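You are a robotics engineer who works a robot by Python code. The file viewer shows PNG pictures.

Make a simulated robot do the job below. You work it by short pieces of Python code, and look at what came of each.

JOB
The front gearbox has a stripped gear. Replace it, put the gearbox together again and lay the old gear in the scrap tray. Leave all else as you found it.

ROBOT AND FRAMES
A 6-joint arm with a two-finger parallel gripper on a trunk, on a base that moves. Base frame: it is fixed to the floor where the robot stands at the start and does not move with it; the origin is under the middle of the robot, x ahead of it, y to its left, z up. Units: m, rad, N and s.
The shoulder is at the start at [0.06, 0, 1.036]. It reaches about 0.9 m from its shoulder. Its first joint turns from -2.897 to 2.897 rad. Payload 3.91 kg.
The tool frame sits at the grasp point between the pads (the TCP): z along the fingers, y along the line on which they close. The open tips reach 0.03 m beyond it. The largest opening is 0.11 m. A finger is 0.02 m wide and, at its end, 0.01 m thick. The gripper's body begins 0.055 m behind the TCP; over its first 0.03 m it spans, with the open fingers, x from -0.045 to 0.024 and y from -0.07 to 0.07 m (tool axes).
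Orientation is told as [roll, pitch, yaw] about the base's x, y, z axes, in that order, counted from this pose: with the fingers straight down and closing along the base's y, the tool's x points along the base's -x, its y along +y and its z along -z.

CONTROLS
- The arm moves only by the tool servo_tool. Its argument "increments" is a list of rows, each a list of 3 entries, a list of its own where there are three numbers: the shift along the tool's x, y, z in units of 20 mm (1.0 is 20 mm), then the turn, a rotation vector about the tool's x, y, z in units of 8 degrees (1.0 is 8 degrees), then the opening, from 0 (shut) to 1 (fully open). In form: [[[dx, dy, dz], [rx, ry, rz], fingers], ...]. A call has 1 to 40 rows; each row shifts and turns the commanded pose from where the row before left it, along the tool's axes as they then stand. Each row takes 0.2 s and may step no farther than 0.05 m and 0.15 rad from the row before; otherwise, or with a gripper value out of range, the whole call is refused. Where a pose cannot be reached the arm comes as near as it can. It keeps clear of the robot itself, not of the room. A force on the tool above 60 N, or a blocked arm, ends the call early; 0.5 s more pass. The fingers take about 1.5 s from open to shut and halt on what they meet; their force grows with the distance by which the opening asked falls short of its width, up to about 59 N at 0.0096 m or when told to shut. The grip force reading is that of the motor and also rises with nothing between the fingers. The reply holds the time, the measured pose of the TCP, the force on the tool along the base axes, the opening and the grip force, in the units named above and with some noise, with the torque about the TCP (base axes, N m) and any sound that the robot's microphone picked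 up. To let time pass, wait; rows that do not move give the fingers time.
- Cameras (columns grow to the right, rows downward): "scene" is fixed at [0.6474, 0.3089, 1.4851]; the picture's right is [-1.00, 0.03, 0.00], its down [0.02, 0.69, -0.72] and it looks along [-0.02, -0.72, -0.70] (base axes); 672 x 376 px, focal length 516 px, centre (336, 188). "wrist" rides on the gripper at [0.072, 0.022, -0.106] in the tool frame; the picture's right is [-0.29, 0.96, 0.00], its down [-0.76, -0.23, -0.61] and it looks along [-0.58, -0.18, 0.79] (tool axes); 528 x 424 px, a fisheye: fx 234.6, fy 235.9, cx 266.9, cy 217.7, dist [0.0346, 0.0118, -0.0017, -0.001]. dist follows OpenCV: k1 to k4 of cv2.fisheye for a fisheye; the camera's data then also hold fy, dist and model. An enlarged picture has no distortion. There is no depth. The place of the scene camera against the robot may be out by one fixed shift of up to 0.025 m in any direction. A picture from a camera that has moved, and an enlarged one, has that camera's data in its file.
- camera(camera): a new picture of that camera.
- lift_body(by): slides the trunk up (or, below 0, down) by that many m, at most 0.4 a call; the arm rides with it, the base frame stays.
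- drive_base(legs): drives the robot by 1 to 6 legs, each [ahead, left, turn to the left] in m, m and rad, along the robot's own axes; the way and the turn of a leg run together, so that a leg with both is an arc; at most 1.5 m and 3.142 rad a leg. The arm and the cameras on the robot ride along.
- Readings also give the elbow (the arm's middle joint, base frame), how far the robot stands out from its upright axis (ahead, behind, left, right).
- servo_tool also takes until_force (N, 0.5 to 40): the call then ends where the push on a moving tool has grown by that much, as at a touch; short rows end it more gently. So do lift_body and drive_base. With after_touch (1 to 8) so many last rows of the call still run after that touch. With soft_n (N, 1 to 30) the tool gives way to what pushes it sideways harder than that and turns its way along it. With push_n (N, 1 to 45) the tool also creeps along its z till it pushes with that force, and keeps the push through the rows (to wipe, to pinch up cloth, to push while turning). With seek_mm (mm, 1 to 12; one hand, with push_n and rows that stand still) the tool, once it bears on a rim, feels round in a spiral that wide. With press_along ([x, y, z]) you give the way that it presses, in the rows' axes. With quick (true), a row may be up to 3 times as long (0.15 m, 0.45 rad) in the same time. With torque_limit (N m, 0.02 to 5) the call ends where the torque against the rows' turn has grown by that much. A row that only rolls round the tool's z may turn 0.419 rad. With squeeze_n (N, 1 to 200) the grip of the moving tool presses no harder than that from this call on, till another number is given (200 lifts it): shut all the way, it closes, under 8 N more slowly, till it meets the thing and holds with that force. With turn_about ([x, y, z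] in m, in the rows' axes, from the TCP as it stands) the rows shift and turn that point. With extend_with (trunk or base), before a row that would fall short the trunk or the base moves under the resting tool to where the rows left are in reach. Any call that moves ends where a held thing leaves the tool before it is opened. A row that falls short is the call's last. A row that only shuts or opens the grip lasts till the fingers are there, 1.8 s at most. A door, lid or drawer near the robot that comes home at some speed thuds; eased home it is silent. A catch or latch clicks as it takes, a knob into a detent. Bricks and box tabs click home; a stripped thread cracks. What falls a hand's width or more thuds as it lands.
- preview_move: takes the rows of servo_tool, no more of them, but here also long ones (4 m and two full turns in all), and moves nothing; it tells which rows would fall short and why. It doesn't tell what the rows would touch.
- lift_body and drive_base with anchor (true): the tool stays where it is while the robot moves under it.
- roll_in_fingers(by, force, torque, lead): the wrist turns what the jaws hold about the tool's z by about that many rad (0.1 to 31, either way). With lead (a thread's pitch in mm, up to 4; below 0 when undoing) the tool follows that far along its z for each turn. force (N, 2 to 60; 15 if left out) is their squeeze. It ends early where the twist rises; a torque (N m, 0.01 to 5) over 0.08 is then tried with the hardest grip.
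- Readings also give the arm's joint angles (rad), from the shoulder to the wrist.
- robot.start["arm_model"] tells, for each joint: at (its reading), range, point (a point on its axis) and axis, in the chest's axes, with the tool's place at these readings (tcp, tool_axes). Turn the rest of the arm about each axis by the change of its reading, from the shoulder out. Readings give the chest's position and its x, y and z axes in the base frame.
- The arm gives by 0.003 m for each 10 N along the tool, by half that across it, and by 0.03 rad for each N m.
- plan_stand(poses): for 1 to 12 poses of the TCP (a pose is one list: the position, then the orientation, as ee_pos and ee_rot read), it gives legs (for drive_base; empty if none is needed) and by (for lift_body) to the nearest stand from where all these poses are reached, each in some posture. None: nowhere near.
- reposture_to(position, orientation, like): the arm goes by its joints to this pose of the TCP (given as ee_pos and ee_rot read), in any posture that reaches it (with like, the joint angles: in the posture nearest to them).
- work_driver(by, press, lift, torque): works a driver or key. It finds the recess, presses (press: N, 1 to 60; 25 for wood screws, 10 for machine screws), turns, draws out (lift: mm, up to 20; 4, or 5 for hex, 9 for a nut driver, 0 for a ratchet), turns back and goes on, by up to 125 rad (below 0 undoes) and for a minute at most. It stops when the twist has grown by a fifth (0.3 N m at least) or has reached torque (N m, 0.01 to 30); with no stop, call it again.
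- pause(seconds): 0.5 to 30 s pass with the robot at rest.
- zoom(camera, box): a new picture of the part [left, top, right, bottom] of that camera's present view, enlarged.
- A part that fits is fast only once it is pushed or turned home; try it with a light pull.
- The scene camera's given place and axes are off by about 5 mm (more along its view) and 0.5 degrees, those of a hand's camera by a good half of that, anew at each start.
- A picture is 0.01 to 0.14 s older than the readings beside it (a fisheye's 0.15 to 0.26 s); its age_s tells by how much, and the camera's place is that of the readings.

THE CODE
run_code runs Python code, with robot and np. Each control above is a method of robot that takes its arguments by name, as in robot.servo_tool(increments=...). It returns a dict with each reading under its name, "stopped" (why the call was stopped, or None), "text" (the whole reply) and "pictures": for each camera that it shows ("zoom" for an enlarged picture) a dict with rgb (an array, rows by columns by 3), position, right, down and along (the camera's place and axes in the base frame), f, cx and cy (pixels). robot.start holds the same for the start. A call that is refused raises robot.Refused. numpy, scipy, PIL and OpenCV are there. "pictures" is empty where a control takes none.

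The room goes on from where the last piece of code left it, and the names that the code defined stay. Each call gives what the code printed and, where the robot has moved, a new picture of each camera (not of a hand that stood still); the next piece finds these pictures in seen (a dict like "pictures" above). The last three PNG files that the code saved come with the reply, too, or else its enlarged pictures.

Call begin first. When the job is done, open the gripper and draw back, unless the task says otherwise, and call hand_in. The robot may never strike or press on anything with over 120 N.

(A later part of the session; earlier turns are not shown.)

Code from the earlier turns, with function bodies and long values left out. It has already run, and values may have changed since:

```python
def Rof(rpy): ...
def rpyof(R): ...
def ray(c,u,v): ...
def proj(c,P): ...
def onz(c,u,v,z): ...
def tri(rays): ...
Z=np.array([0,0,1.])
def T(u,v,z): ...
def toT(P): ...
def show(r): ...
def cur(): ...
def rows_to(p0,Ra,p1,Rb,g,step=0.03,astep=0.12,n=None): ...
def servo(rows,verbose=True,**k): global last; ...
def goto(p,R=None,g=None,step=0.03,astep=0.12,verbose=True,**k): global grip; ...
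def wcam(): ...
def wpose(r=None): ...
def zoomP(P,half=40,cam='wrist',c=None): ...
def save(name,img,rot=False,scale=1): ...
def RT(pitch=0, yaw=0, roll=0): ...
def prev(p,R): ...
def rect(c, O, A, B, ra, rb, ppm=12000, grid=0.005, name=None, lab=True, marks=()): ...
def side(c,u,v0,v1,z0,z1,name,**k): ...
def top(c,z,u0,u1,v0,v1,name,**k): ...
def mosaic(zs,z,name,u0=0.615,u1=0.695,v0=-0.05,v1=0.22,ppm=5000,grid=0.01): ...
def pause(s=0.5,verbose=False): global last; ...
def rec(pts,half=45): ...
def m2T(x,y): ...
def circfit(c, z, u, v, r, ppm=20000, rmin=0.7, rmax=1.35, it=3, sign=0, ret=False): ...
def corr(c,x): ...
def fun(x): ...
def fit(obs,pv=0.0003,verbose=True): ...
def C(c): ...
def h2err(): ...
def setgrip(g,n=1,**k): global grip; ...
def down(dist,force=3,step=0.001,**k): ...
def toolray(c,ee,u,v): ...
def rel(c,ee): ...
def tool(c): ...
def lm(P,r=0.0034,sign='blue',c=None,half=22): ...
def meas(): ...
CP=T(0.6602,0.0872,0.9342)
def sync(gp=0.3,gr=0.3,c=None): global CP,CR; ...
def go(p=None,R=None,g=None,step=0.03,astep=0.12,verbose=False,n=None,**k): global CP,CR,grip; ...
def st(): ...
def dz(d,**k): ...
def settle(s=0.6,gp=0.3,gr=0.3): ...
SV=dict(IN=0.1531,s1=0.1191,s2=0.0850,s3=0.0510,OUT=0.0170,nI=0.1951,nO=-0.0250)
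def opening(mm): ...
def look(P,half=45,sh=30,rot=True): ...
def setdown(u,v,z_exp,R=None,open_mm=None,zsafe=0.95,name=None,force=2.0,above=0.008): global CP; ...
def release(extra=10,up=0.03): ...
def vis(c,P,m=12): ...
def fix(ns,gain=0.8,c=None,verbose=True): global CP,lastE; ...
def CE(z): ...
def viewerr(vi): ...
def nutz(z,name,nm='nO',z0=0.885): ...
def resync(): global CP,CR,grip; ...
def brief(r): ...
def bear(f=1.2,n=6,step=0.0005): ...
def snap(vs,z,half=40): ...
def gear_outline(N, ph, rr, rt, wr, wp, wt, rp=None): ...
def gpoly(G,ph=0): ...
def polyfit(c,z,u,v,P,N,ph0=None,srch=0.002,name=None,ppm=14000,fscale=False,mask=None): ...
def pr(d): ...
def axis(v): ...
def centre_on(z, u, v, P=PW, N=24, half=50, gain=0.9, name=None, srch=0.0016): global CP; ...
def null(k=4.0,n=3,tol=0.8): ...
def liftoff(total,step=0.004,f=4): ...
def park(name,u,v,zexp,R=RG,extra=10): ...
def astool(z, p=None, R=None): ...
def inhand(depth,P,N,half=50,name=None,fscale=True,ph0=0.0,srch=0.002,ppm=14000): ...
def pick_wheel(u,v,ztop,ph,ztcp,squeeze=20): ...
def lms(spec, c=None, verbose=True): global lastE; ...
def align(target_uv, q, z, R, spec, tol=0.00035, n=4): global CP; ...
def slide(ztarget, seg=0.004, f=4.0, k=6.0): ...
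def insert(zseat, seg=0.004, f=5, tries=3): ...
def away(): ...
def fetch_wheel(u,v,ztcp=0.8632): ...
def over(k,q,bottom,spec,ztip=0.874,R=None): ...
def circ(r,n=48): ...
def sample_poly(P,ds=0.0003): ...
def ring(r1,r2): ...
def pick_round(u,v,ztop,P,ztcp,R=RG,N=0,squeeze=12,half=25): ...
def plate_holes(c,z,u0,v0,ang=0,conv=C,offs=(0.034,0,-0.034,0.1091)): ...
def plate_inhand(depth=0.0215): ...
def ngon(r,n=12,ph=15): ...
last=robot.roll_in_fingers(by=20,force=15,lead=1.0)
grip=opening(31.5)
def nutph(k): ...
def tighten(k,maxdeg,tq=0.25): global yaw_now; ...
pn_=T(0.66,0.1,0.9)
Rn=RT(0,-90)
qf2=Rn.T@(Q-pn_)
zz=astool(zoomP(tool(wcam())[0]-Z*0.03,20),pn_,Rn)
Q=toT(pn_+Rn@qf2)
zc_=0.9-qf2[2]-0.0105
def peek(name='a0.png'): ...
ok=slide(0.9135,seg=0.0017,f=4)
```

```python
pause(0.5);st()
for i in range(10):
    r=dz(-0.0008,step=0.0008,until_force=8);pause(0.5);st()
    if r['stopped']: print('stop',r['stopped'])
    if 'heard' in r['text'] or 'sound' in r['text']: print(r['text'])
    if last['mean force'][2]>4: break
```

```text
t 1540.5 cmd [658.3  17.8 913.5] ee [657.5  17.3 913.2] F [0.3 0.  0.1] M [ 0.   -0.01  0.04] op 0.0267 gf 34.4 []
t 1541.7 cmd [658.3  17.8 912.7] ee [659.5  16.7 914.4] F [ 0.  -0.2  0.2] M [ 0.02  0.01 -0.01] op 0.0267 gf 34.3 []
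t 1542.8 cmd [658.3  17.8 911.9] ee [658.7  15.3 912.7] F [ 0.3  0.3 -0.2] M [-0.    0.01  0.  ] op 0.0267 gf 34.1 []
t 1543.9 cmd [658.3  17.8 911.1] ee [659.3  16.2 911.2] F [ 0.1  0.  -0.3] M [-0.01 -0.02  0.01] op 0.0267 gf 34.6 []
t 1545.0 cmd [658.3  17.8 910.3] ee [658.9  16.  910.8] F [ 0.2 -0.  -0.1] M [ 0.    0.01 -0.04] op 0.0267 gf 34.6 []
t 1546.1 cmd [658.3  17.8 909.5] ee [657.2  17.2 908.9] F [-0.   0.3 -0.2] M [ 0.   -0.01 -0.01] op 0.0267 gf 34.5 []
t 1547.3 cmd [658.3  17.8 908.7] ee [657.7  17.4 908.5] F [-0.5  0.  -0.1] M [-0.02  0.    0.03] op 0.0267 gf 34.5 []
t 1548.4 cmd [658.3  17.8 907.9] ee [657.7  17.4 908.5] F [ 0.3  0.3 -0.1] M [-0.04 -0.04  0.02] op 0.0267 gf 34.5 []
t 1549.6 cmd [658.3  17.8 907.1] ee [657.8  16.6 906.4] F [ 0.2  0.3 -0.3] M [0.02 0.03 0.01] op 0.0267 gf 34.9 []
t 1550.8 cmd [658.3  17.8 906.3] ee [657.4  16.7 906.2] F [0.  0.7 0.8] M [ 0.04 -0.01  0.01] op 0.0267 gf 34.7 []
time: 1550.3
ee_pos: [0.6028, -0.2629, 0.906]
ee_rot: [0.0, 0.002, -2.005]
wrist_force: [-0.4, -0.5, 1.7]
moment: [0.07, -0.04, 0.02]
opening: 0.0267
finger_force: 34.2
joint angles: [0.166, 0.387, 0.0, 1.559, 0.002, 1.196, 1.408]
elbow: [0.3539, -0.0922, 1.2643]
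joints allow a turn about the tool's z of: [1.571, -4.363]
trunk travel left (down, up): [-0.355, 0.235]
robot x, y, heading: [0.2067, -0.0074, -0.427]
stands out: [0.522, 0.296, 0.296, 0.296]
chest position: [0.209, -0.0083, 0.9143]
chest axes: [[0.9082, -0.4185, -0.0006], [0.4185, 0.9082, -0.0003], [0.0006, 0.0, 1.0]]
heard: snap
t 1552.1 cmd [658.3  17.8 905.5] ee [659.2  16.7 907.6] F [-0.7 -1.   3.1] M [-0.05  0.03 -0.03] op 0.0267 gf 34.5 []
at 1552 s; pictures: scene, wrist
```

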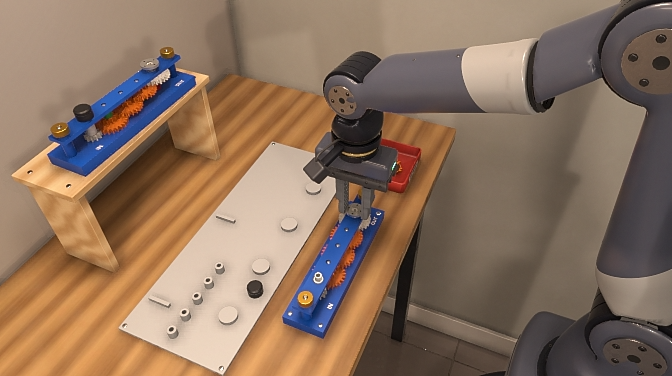

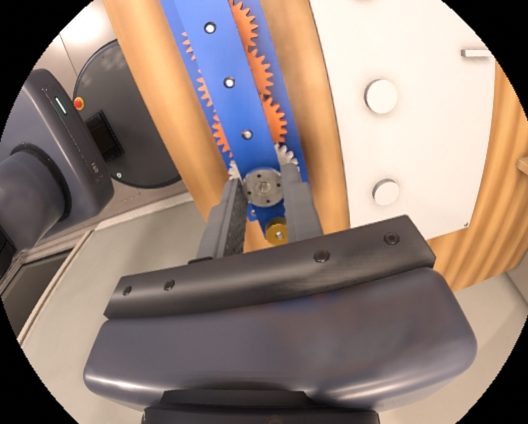

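```python
z0=CP[2]
for i in range(10):
    r=dz(0.0005,step=0.0005,until_force=6);pause(0.5);st()
    if 'heard' in r['text']: print('HEARD',r['text'].split('heard')[1])
    if last['mean force'][2]<-2.5: break
print('rise',(CP[2]-z0)*1000)
go(np.r_[CP[:2],z0+0.0008],step=0.001,until_force=6);pause(0.5);st()
```

```text
t 1553.1 cmd [658.3  17.8 906. ] ee [658.9  16.5 907.6] F [0.3 0.1 1.5] M [-0.02 -0.03  0.  ] op 0.0267 gf 34.7 []
t 1553.9 cmd [658.3  17.8 906.5] ee [658.8  16.6 907.6] F [ 0.1 -0.2  1.4] M [0.   0.   0.01] op 0.0267 gf 34.8 []
t 1554.8 cmd [658.3  17.8 907. ] ee [658.8  16.6 907.6] F [0.2 0.2 1.5] M [-0.01 -0.    0.02] op 0.0267 gf 33.9 []
t 1555.8 cmd [658.3  17.8 907.5] ee [658.8  16.6 907.6] F [-0.1 -0.6  1.5] M [ 0.01  0.   -0.01] op 0.0267 gf 34.1 []
t 1556.7 cmd [658.3  17.8 908. ] ee [659.2  16.8 908.1] F [-0.3 -0.3 -0.6] M [-0.   -0.01 -0.02] op 0.0267 gf 34.0 []
t 1557.6 cmd [658.3  17.8 908.5] ee [659.3  16.7 908.1] F [ 0.1  0.  -0.4] M [-0.03  0.03 -0.02] op 0.0267 gf 34.8 []
t 1558.8 cmd [658.3  17.8 909. ] ee [658.9  17.3 909.2] F [-0.3 -0.8 -0.6] M [-0.    0.01 -0.01] op 0.0267 gf 34.0 []
t 1559.6 cmd [658.3  17.8 909.5] ee [658.7  17.2 909.3] F [ 0.5  0.2 -1.4] M [ 0.05 -0.03  0.  ] op 0.0267 gf 33.9 []
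t 1560.5 cmd [658.3  17.8 910. ] ee [658.6  17.1 909.3] F [ 0.5  0.1 -1.7] M [ 0.02 -0.04  0.02] op 0.0267 gf 34.0 []
t 1561.6 cmd [658.3  17.8 910.5] ee [658.6  17.1 909.3] F [ 1.4  0.3 -4.4] M [-0.02 -0.07  0.  ] op 0.0267 gf 34.2 []
rise 4.999999999999449
t 1563.2 cmd [658.3  17.8 906.3] ee [658.4  17.  907.6] F [0.9 0.3 2. ] M [ 0.03 -0.06 -0.01] op 0.0267 gf 34.8 []
at 1563 s; pictures: scene, wrist
```

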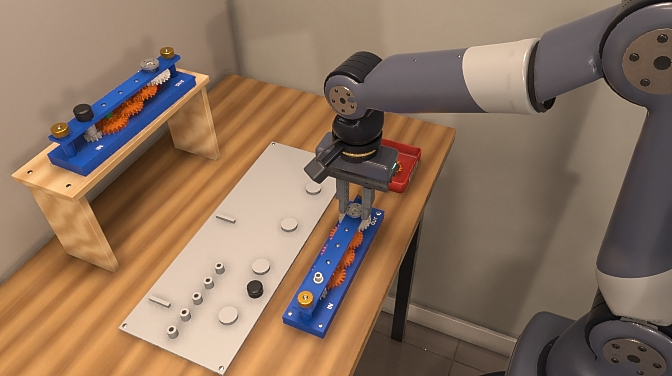

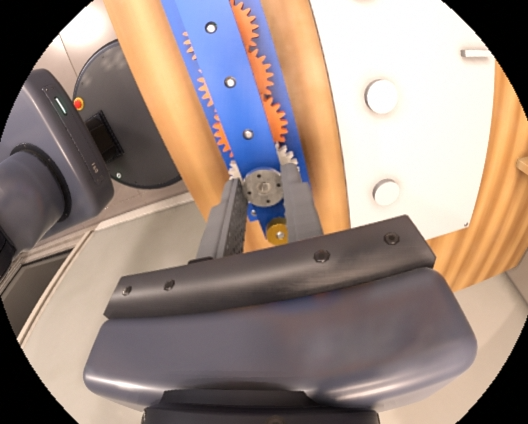

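```python
for i in range(5):
    r=dz(-0.0006,step=0.0006,until_force=10);pause(0.5);st()
    if last['mean force'][2]>6: break
go(np.r_[CP[:2],0.907],step=0.001);pause(0.5);st()
away();st()
look(T(0.6594,0.017,0.88),half=40)
```

```text
t 1564.4 cmd [658.3  17.8 905.7] ee [658.6  17.  907.5] F [-0.6 -0.8  4.1] M [-0.03  0.01  0.04] op 0.0267 gf 34.6 []
t 1565.5 cmd [658.3  17.8 905.1] ee [658.3  16.9 907.5] F [0.8 0.2 3.6] M [ 0.02 -0.07  0.  ] op 0.0267 gf 34.2 []
t 1566.8 cmd [658.3  17.8 904.5] ee [658.6  17.  907.5] F [-0.6 -0.5  6.2] M [0.02 0.04 0.01] op 0.0267 gf 34.3 []
t 1568.1 cmd [658.3  17.8 907. ] ee [658.9  17.2 907.6] F [-0.9 -0.5  1. ] M [-0.06  0.03  0.02] op 0.0267 gf 34.4 []
t 1569.1 cmd [658.3  17.8 907. ] ee [658.8  17.5 907.5] F [-0.3  0.1 -0.1] M [-0.01  0.    0.01] op 0.0367 gf 0.1 []
t 1572.0 cmd [658.3  17.8 945. ] ee [658.6  17.3 945.3] F [0.3 0.  0.1] M [-0.05  0.01  0.  ] op 0.0367 gf 0.1 []
at 1572 s; pictures: scene, wrist, a0.png, a1.png
```

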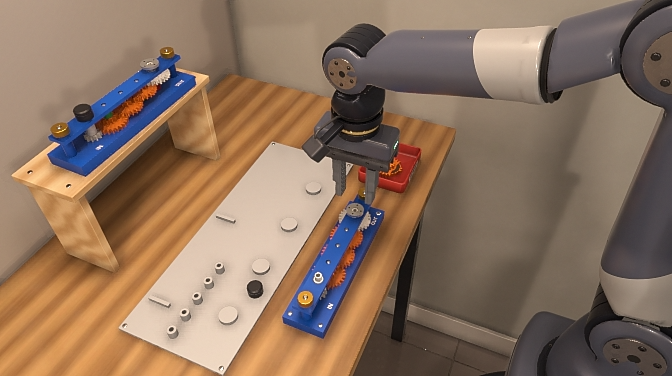

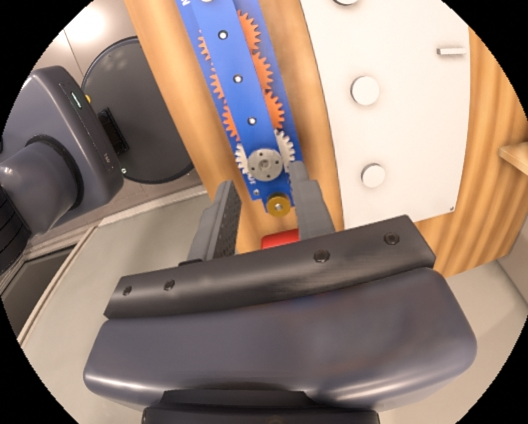

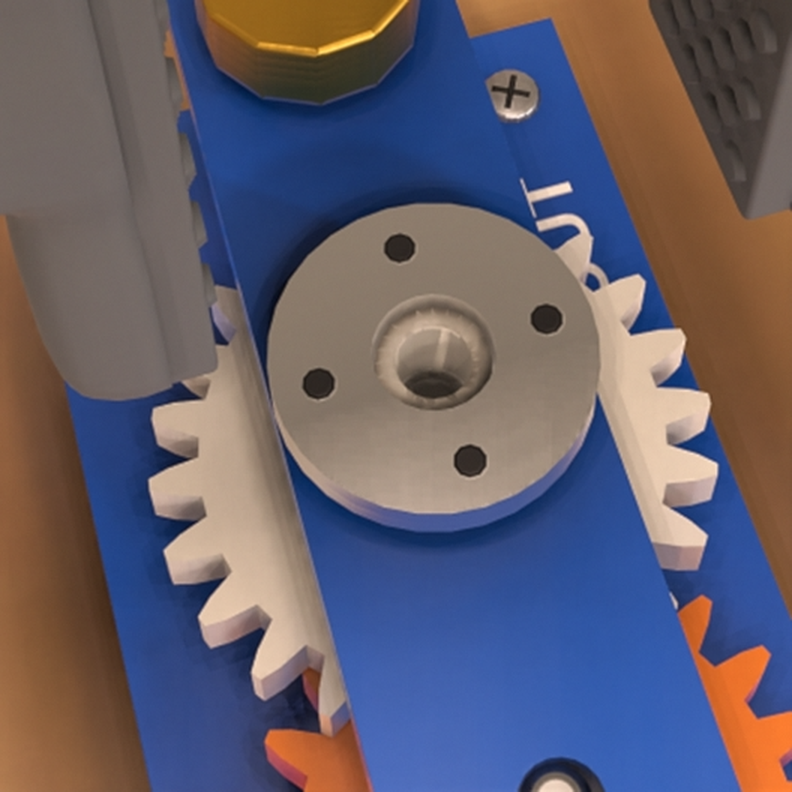

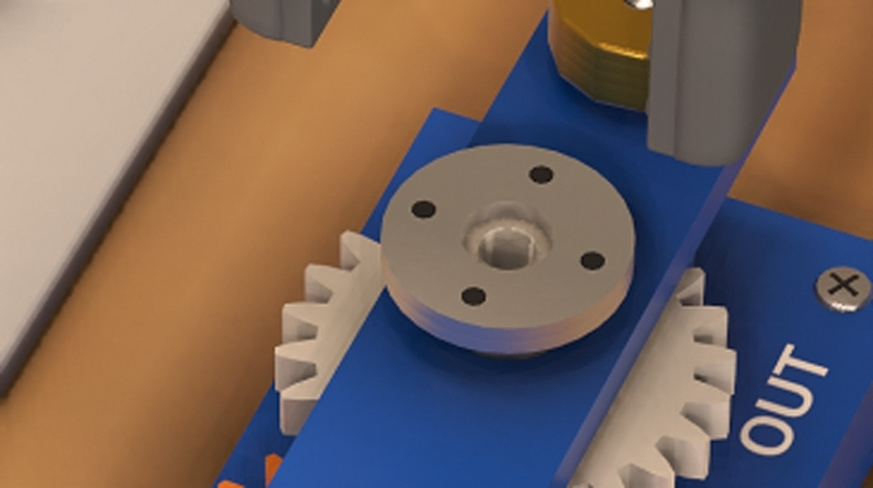

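```python
Rk=RT(0,-90)
go(T(0.6594,0.017,0.95),Rk);go(T(0.752,0.181,0.95),Rk);go(T(0.752,0.181,0.90),Rk,step=0.01);pause(0.7);st()
c=wcam();z=zoomP(T(0.752,0.181,0.8435),30,c=c);save('a0.png',z['rgb'],rot=True,scale=1.5)
f=polyfit(z,0.8435,0.752,0.181,ngon(0.0115),12,name='a1.png',srch=0.003,fscale=True)
print(f)
```

```text
t 1576.4 cmd [752. 181. 900.] ee [752.4 179.8 900.4] F [0.3 0.  0.3] M [-0.05  0.01  0.03] op 0.0367 gf 0.1 []
{'u': np.float64(0.7519347480691158), 'v': np.float64(0.18272330490447233), 'ph': np.float64(7.874597129430841), 'sc': np.float64(1.0108667373809306), 'q': np.float64(0.7788120594610225)}
at 1576 s; pictures: scene, wrist, a0.png, a1.png
```

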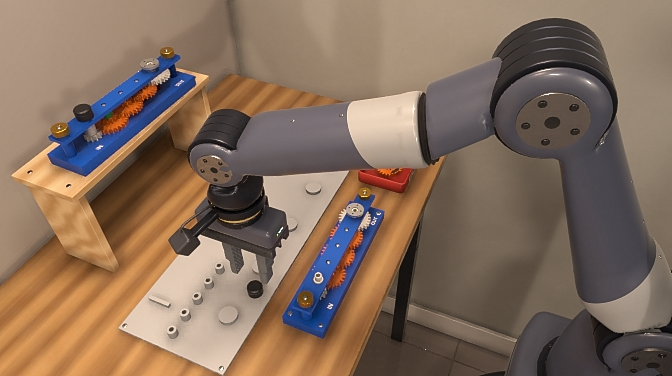

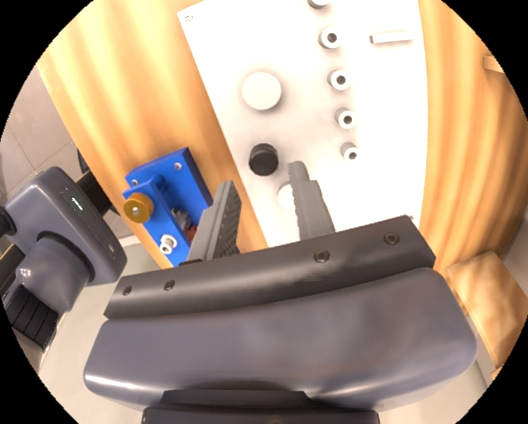

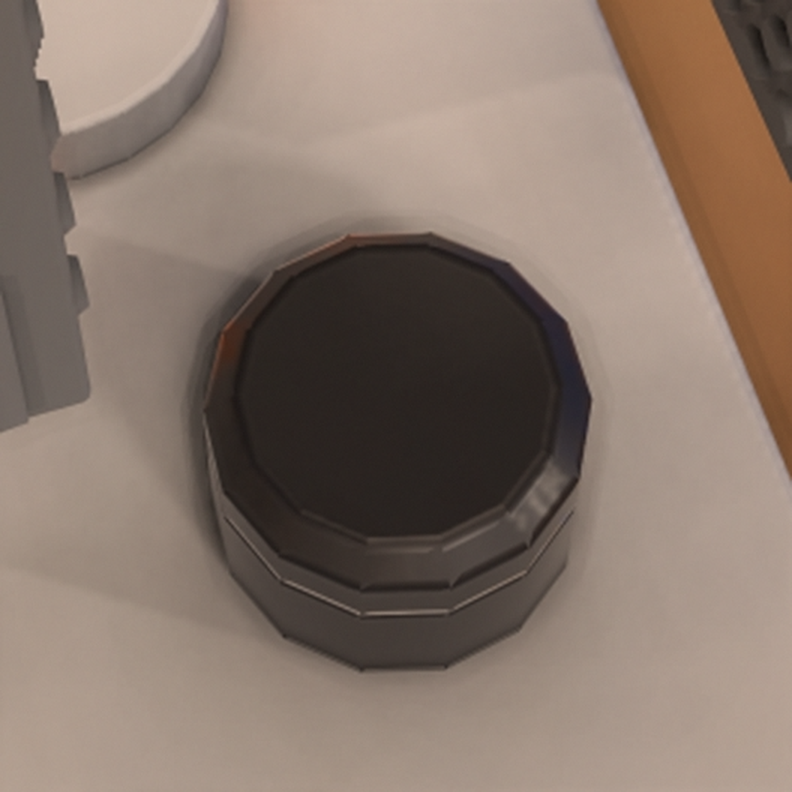

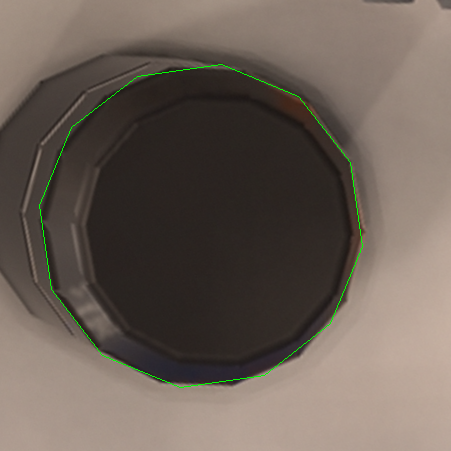

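```python
def ng(r,N=14):
    th=np.arange(N)*2*np.pi/N;return r*np.c_[np.cos(th),np.sin(th)]
f1=polyfit(z,0.8415,0.752,0.182,ng(0.0117),14,name='a0.png',srch=0.002,fscale=True,ppm=24000);pr(f1)
f2=polyfit(z,0.8435,0.752,0.182,ng(0.0095),14,name='a1.png',srch=0.002,fscale=True,ppm=24000);pr(f2)
```

```text
{'u': 751.618, 'v': 181.908, 'ph': 10.642, 'sc': 1.0, 'q': 0.885}
{'u': 751.934, 'v': 181.441, 'ph': 11.234, 'sc': 1.011, 'q': 0.508}
at 1576 s; pictures: a0.png, a1.png
```

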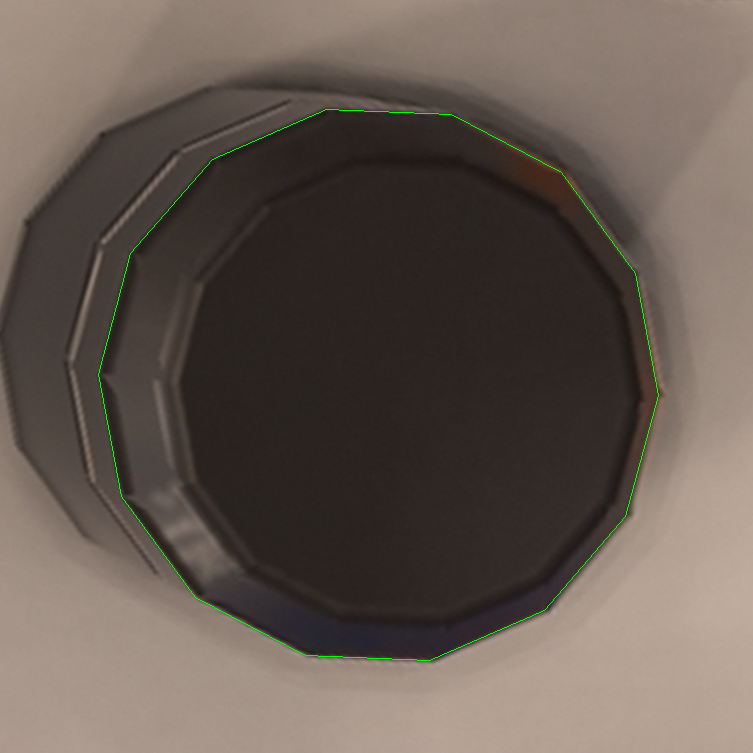

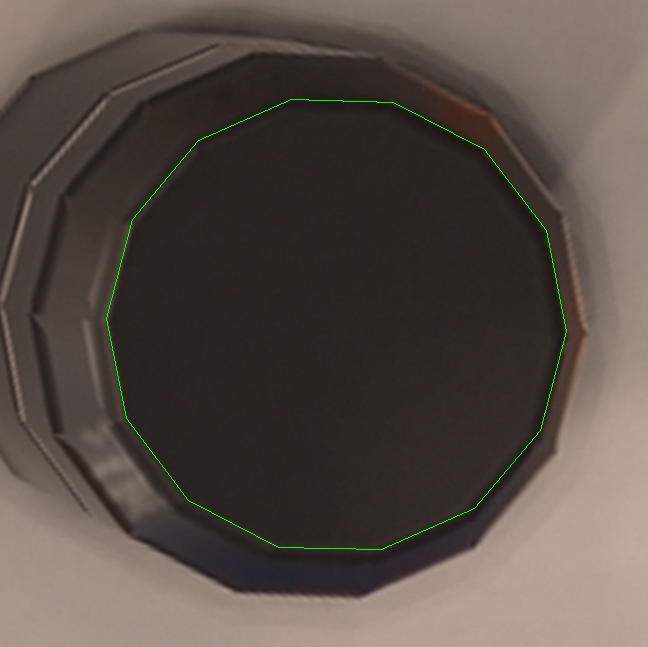

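```python
setgrip(opening(34),verbose=False);pause(0.5)
dk=pick_round(0.7517,0.1818,0.8415,ng(0.0117),0.8600,R=Rk,N=14,squeeze=35,half=30)
qk,phk=inhand(dk,ng(0.0117),14,half=30,name='a0.png',fscale=True,ppm=24000)
qk2,_=inhand(dk,ng(0.0117),14,half=30,name='a1.png',fscale=False,ppm=24000)
```

```text
{'u': 751.203, 'v': 181.609, 'ph': 10.653, 'sc': 1.0, 'q': 0.744}
fix [-0.15 -0.17  0.33]
t 1581.5 cmd [751.7 181.8 860. ] ee [753.1 181.4 860.1] F [-0.1  0.   0. ] M [-0.03 -0.03  0.02] op 0.0338 gf 0.0 []
{'u': 752.815, 'v': 182.893, 'ph': 11.227, 'sc': 1.0, 'q': 0.791}
fix [ 0.29 -0.13  0.15]
t 1584.1 cmd [751.7 181.8 860. ] ee [752.5 181.7 861. ] F [ 0.6 -0.4  1.3] M [-0.03 -0.    0.  ] op 0.0222 gf 32.3 []
t 1586.8 cmd [751.7 181.8 894. ] ee [752.9 180.6 894.1] F [ 0.  -0.2  0. ] M [ 0.    0.02 -0.01] op 0.0222 gf 33.2 []
depth of top 0.018411715979328447
in hand (tool mm) [-0.76 -0.63 20.49] phase 5.86 q 0.52
in hand (tool mm) [ 0.2  -0.02 18.41] phase 5.0 q 0.48
at 1587 s; pictures: scene, wrist, a0.png, a1.png
```

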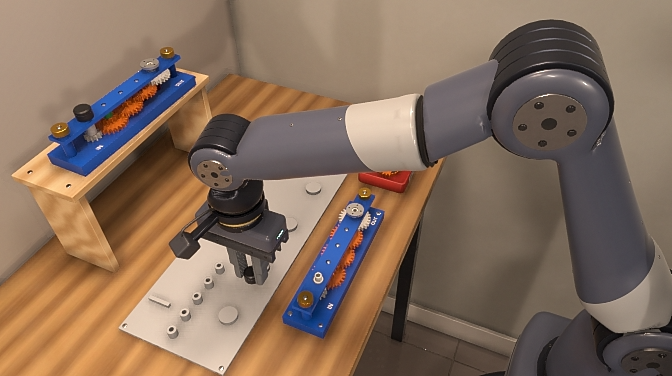

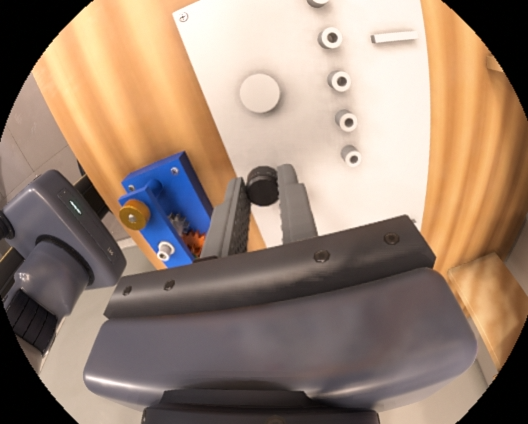

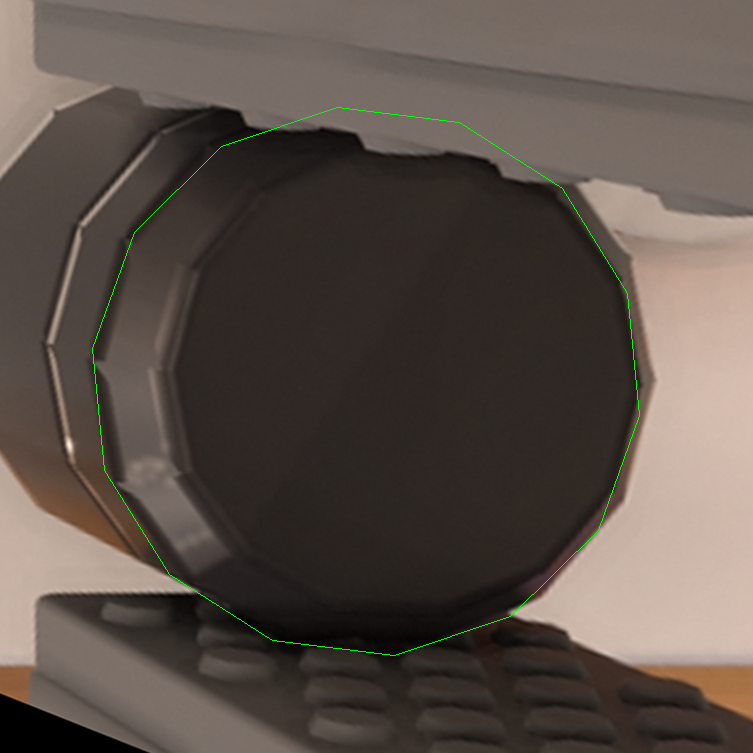

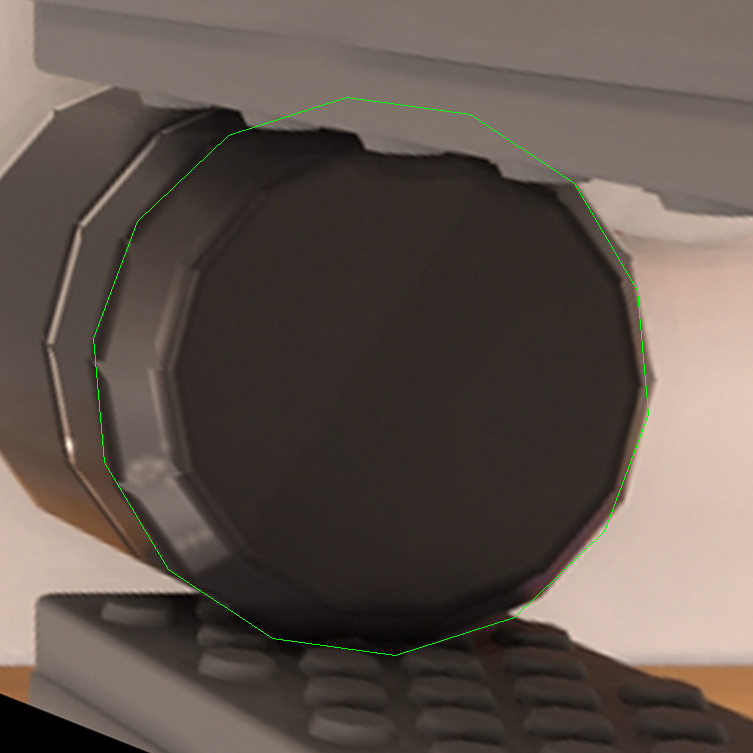

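```python
qk2,phk=inhand(dk,ng(0.0117),14,half=30,name='a1.png',fscale=True,ppm=24000,ph0=np.radians(11.5))
qk,phk=inhand(dk,ng(0.0117),14,half=30,name='a0.png',fscale=False,ppm=24000,ph0=np.radians(11.5))
go(T(0.7517,0.1818,0.95),Rk);go(T(axis(SV['IN']),SV['IN'],0.95),Rk);settle(0.5,0.3,0.5);st()
e,c=lms(['BIN','tnI','sSW','sNW','h1'])
z=zoomP(T(axis(SV['IN']),SV['IN']+0.01,0.88),60,c=c);save('a2.png',z['rgb'],rot=True,scale=1.5)
```

```text
in hand (tool mm) [-1.25 -0.24 20.49] phase 10.98 q 0.6
in hand (tool mm) [ 0.22  0.23 18.41] phase 10.22 q 0.54
t 1589.4 cmd [659.9 152.8 950.1] ee [659.8 153.1 951. ] F [-0.5 -0.2 -0. ] M [ 0.02 -0.01  0.02] op 0.0222 gf 32.6 []
 [r 3.14] BIN[ 0.53 -0.61]; [q 0.92] tnI[ 0.29 -1.  ]; sSW[ 0.51 -0.85]; sNW[ 0.16 -0.78]; h1[-0.39 -0.17]X;
at 1589 s; pictures: scene, wrist, a1.png, a0.png, a2.png
```

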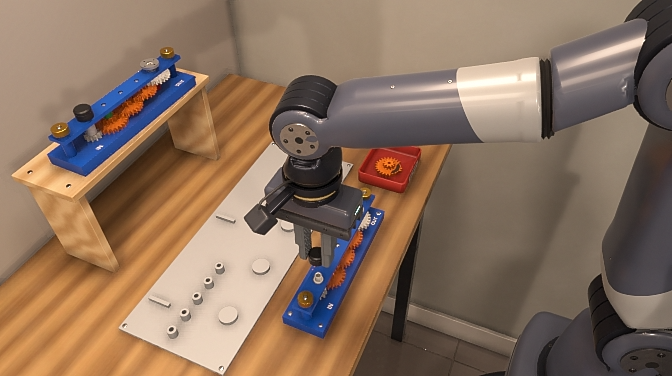

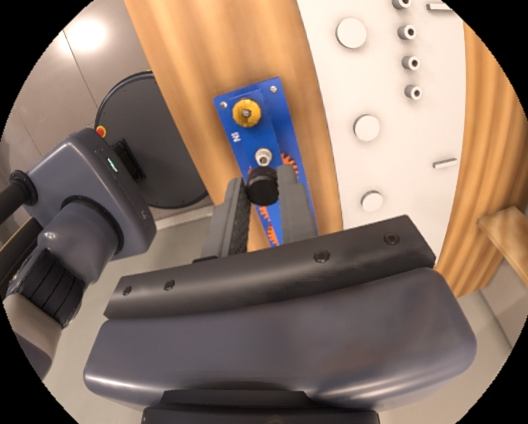

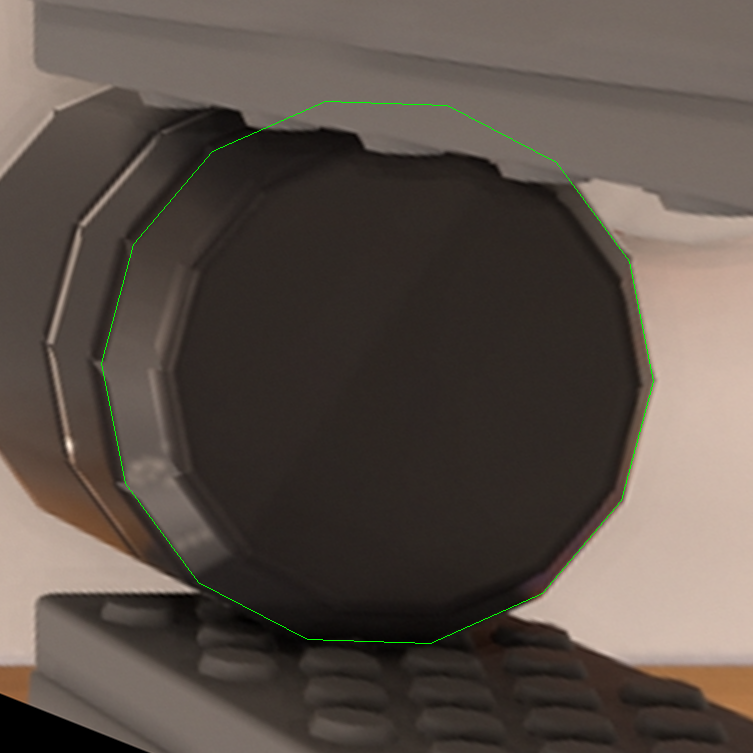

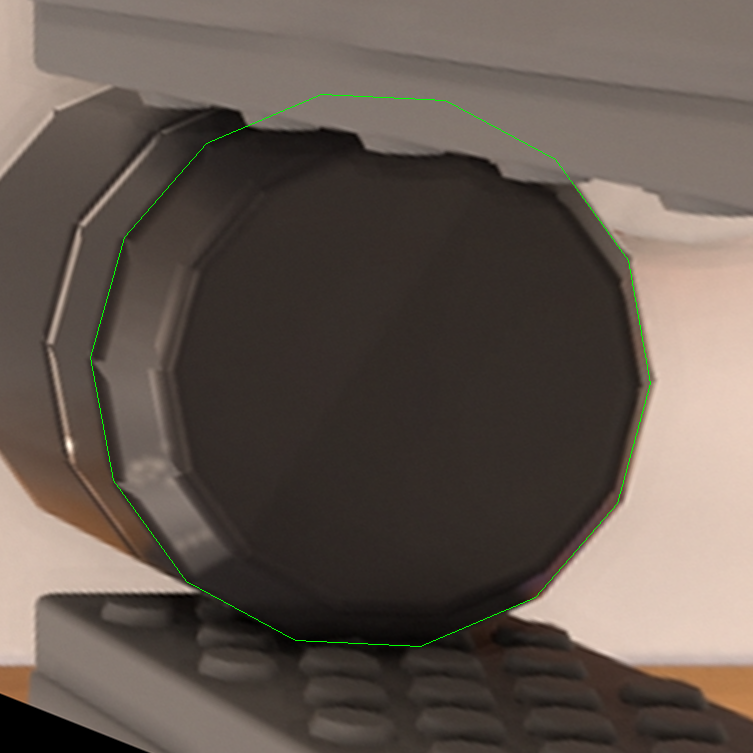

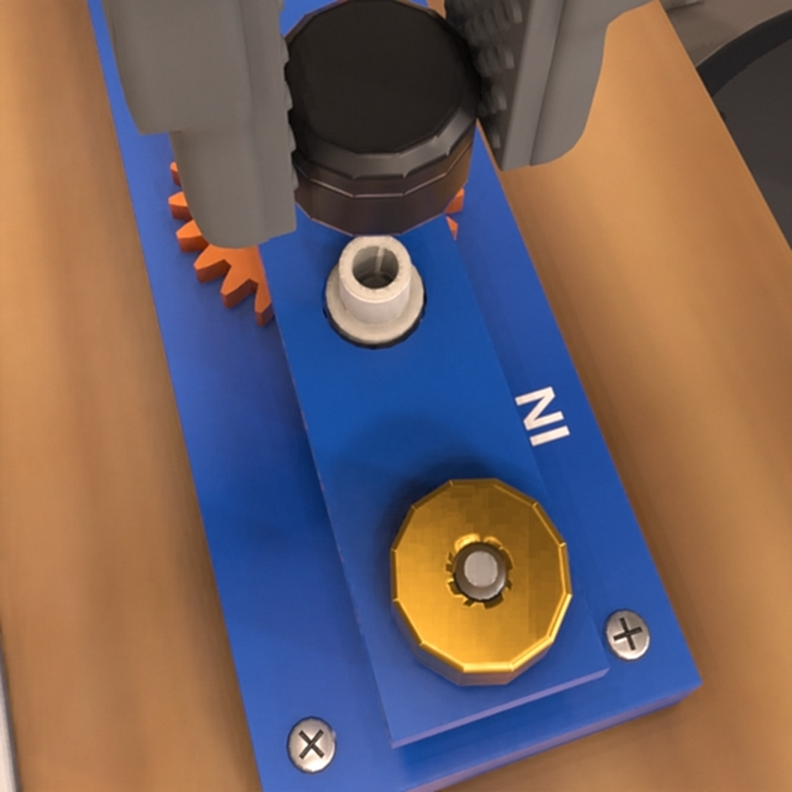

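```python
pn=T(0.66,0.1,0.9);Rn=RT(0,-90)
c=wcam();p0,Ra=tool(c);zk=zoomP(p0+Ra[:,2]*0.026,34,c=c);d=astool(zk,pn,Rn)
for dep,nm in [(0.0329,'a0.png')]:
    for r0 in (0.0115,0.012):
        f=polyfit(d,0.9-dep,0.66,0.1,ng(r0),14,ph0=np.radians(11),name=nm,fscale=True,srch=0.003,ppm=22000,mask=lambda q:q[:,1]>0.001)
        print(dep,r0,'r',r0*f['sc']*1000,np.round(Rn.T@(T(f['u'],f['v'],0.9-dep)-pn)*1000,2),f['ph'],f['q'])
save('a1.png',zk['rgb'],rot=True,scale=2)
s=zoomP(p0+Ra[:,2]*0.026,26,cam='scene');save('a2.png',s['rgb'],scale=1.3)
```

```text
0.0329 0.0115 r 11.734492706940044 [-0.08  0.12 32.9 ] 10.51750962244238 0.7816898901671921
0.0329 0.012 r 12.101716640892198 [-0.68  0.27 32.9 ] 11.341471080665537 0.7536872703875817
at 1589 s; pictures: a0.png, a1.png, a2.png
```

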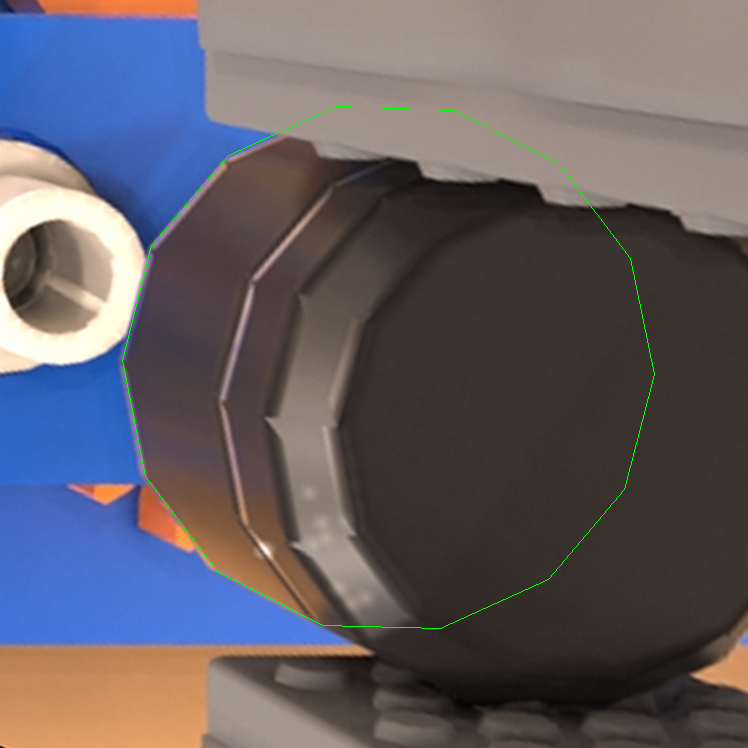

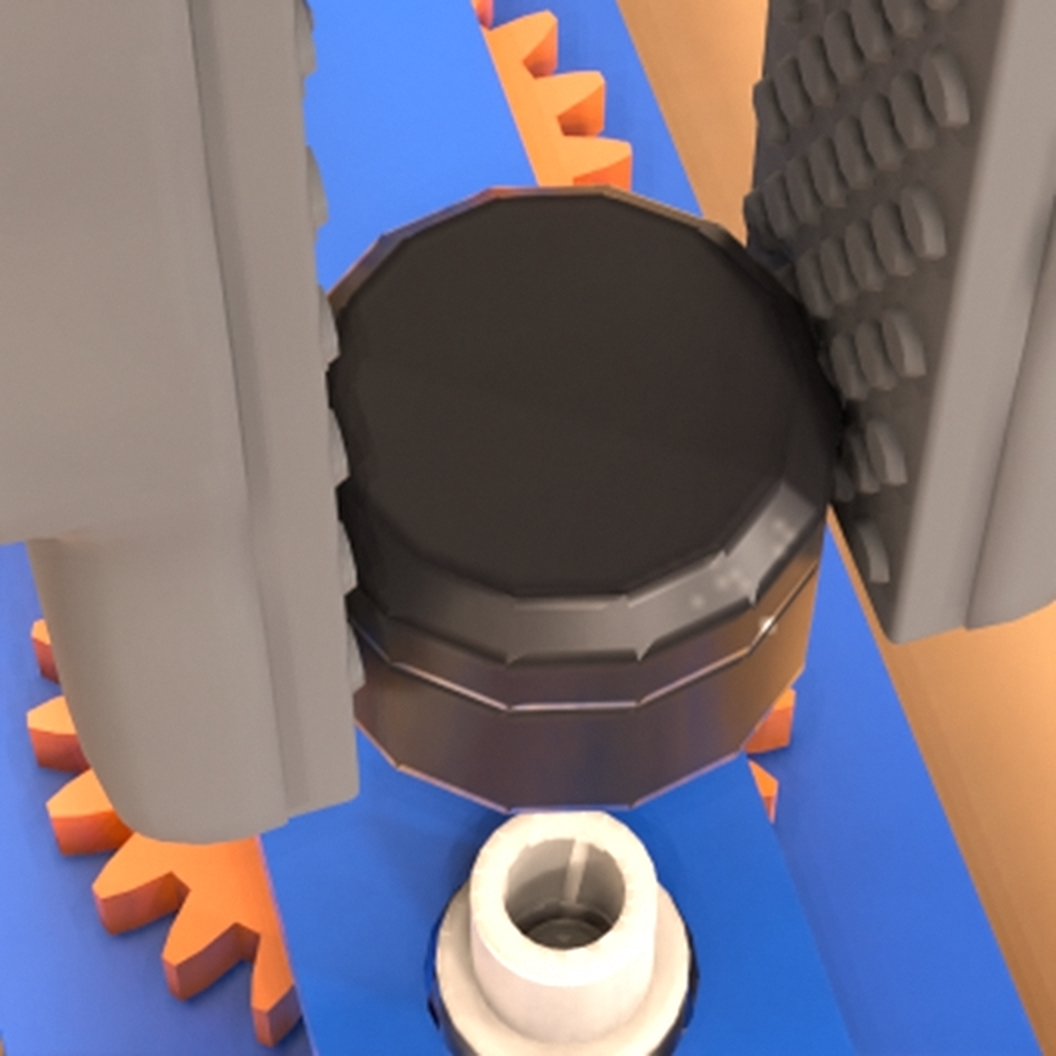

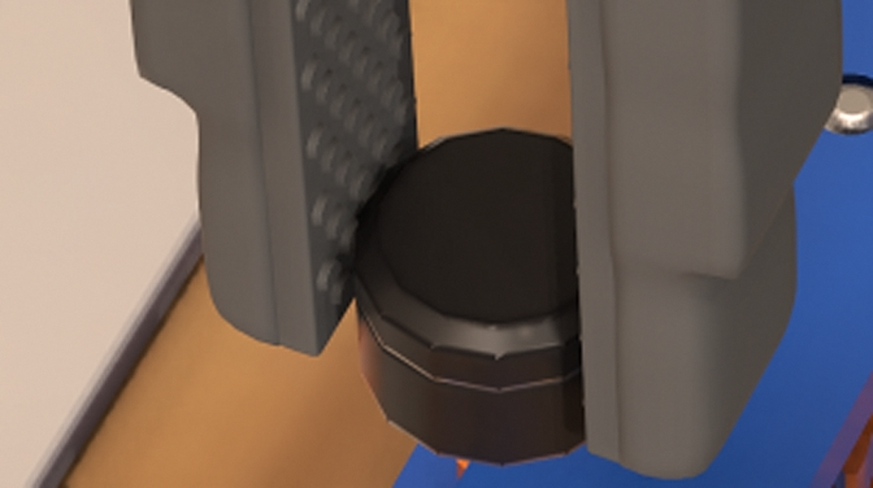

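```python
qk=np.array([-0.0003,0.00015,0.0329])
c=over('IN',qk,0.0329,['tnI','sSW','sNW'],ztip=0.8835,R=Rk);st()
look(T(axis(SV['IN']),SV['IN'],0.885),half=36,sh=26)
```

```text
[q 0.82] tnI[ 0.56 -0.28]; sSW[ 0.67 -0.11]; sNW[ 0.43 -0.16];
  off by [ 0.3  -0.05] z 933.5 rot [-0.15 -0.1  -0.32]
 [q 0.76] tnI[0.21 1.77]; sSW[0.33 1.96]; sNW[-0.03  1.96];
  off by [ 0.2  -1.27] z 917.4 rot [-0.06 -0.07  0.19]
 [q 0.80] tnI[0.28 1.8 ]; sSW[0.37 1.96]; sNW[0.08 1.76]X;
  off by [-0.36 -1.1 ] z 917.9 rot [-0.06 -0.06  0.19]
 [q 0.69] tnI[-0.05 -0.15]; sSW[-0.02  0.1 ]; sNW[-0.22  0.12];
  off by [0.03 0.4 ] z 919.3 rot [-0.03 -0.08  0.26]
t 1596.0 cmd [660.  155.  918.4] ee [659.4 153.3 919.2] F [-0.2  0.   0.2] M [-0.02 -0.01  0.01] op 0.0222 gf 33.1 []
at 1596 s; pictures: scene, wrist, a0.png, a1.png
```

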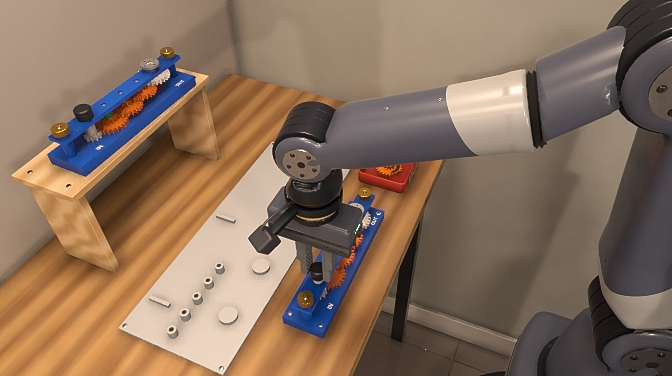

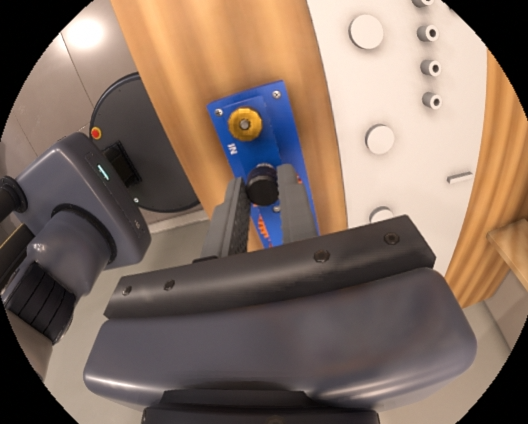

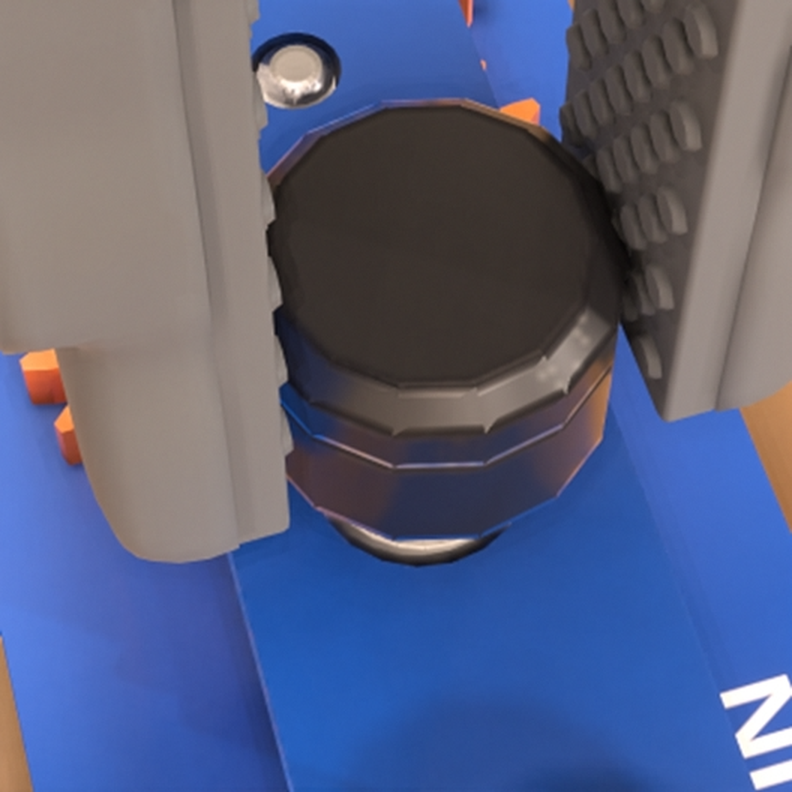

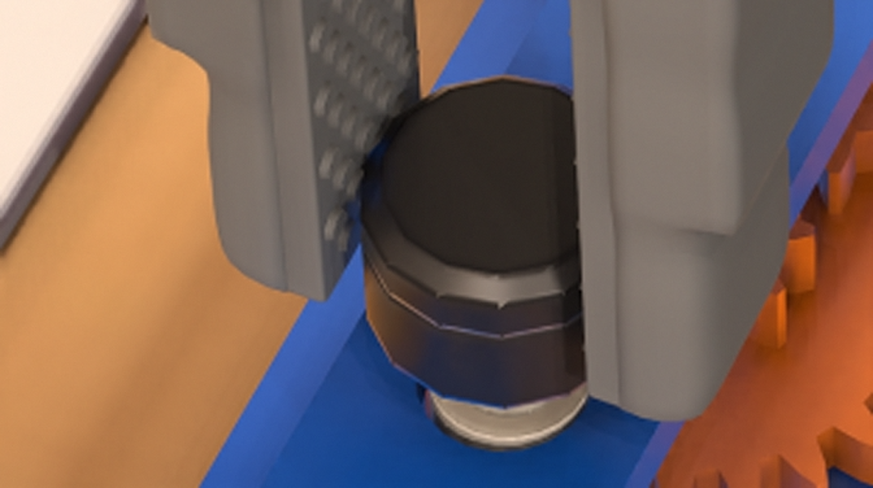

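```python
for i in range(7):
    r=dz(-0.001,step=0.001,until_force=4);pause(0.5);st()
    if 'heard' in r['text']: print('HEARD',r['text'].split('heard')[1])
    if r['stopped'] or last['mean force'][2]>2.5: print('stop',r['stopped']);break
align((axis(SV['IN']),SV['IN']),qk,CP[2],Rk,['tnI','sSW','sNW'],n=0)
```

```text
t 1597.2 cmd [660.  155.  917.4] ee [658.6 154.3 917.6] F [-0.1 -0.1 -0.1] M [ 0.01 -0.    0.01] op 0.0222 gf 33.0 []
t 1598.3 cmd [660.  155.  916.4] ee [659.4 153.2 916.1] F [0.3 0.2 1.1] M [-0.02  0.02 -0.02] op 0.0222 gf 32.9 []
t 1599.4 cmd [660.  155.  915.4] ee [659.4 152.8 916.1] F [-0.1  1.   3.7] M [ 0.    0.01 -0.02] op 0.0222 gf 32.6 []
stop None
 [q 0.70] tnI[-0.17  1.25]; sSW[-0.16  1.51]; sNW[-0.28  1.49];
  off by [0.29 0.82] z 916.8 rot [-0.05 -0.12  0.18]
at 1600 s; pictures: scene, wrist, 2649_zoom.png, 2650_zoom.png, 2651_zoom.png
```

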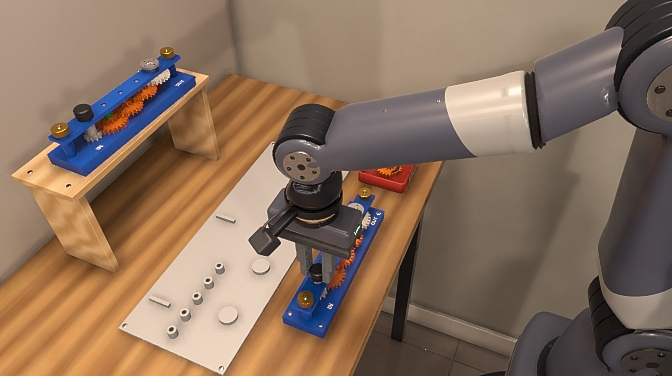

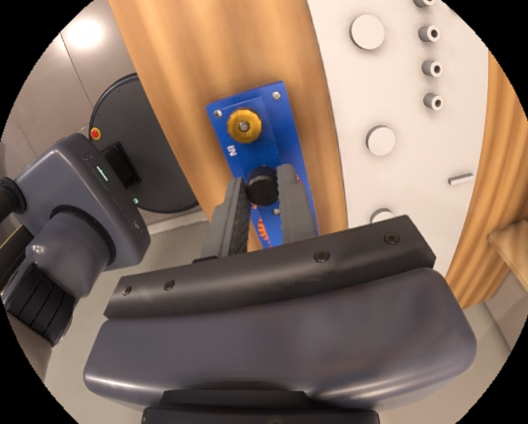

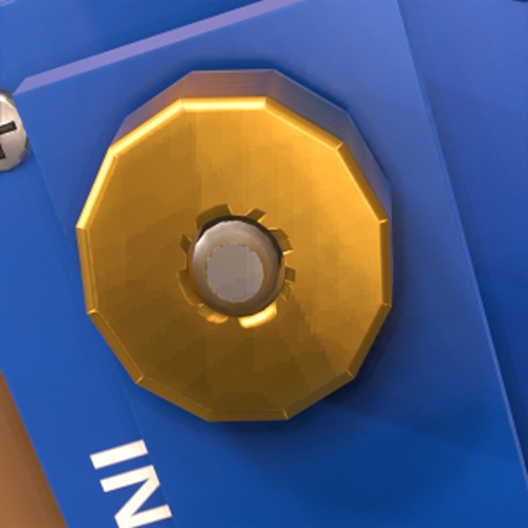

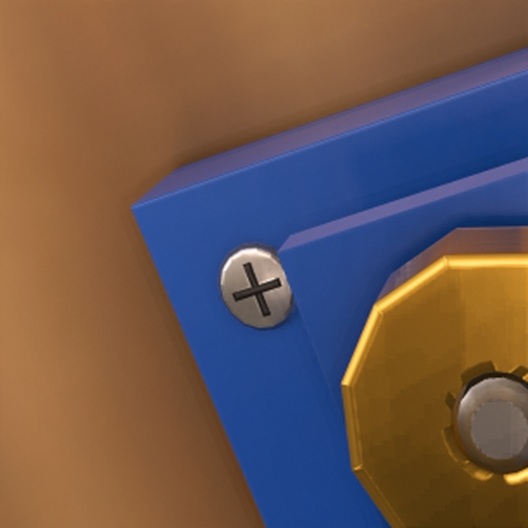

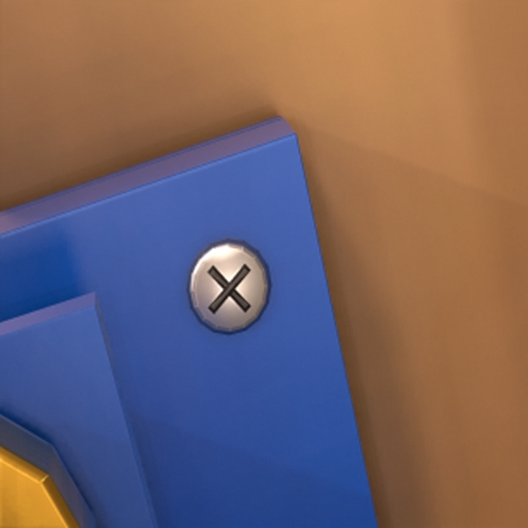

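```python
for i in range(6):
    go(CP+T(-0.0001,-0.0004,0));pause(0.5);st()
    if last['mean force'][2]<1.0: print('dropped');break
c=align((axis(SV['IN']),SV['IN']),qk,CP[2],Rk,['tnI','sSW','sNW'],n=0)
look(T(axis(SV['IN']),SV['IN'],0.885),half=36,sh=26)
```

```text
t 1600.8 cmd [659.9 154.6 915.4] ee [659.4 152.7 916.1] F [0.1 0.9 3.1] M [ 0.01 -0.03 -0.01] op 0.0222 gf 33.2 []
t 1601.6 cmd [659.8 154.2 915.4] ee [659.4 154.7 915.5] F [0.2 0.3 3.4] M [-0.03  0.02  0.  ] op 0.0222 gf 33.0 []
t 1602.7 cmd [659.7 153.8 915.4] ee [659.6 153.5 916.1] F [0.6 0.6 0.4] M [ 0.03 -0.04  0.  ] op 0.0222 gf 32.8 []
dropped
 [q 0.83] tnI[0.81 0.11]; sSW[0.94 0.18]; sNW[0.59 0.28];
  off by [-0.56 -0.48] z 915.3 rot [-0.08 -0.19  0.3 ]
at 1603 s; pictures: scene, wrist, a0.png, a1.png
```

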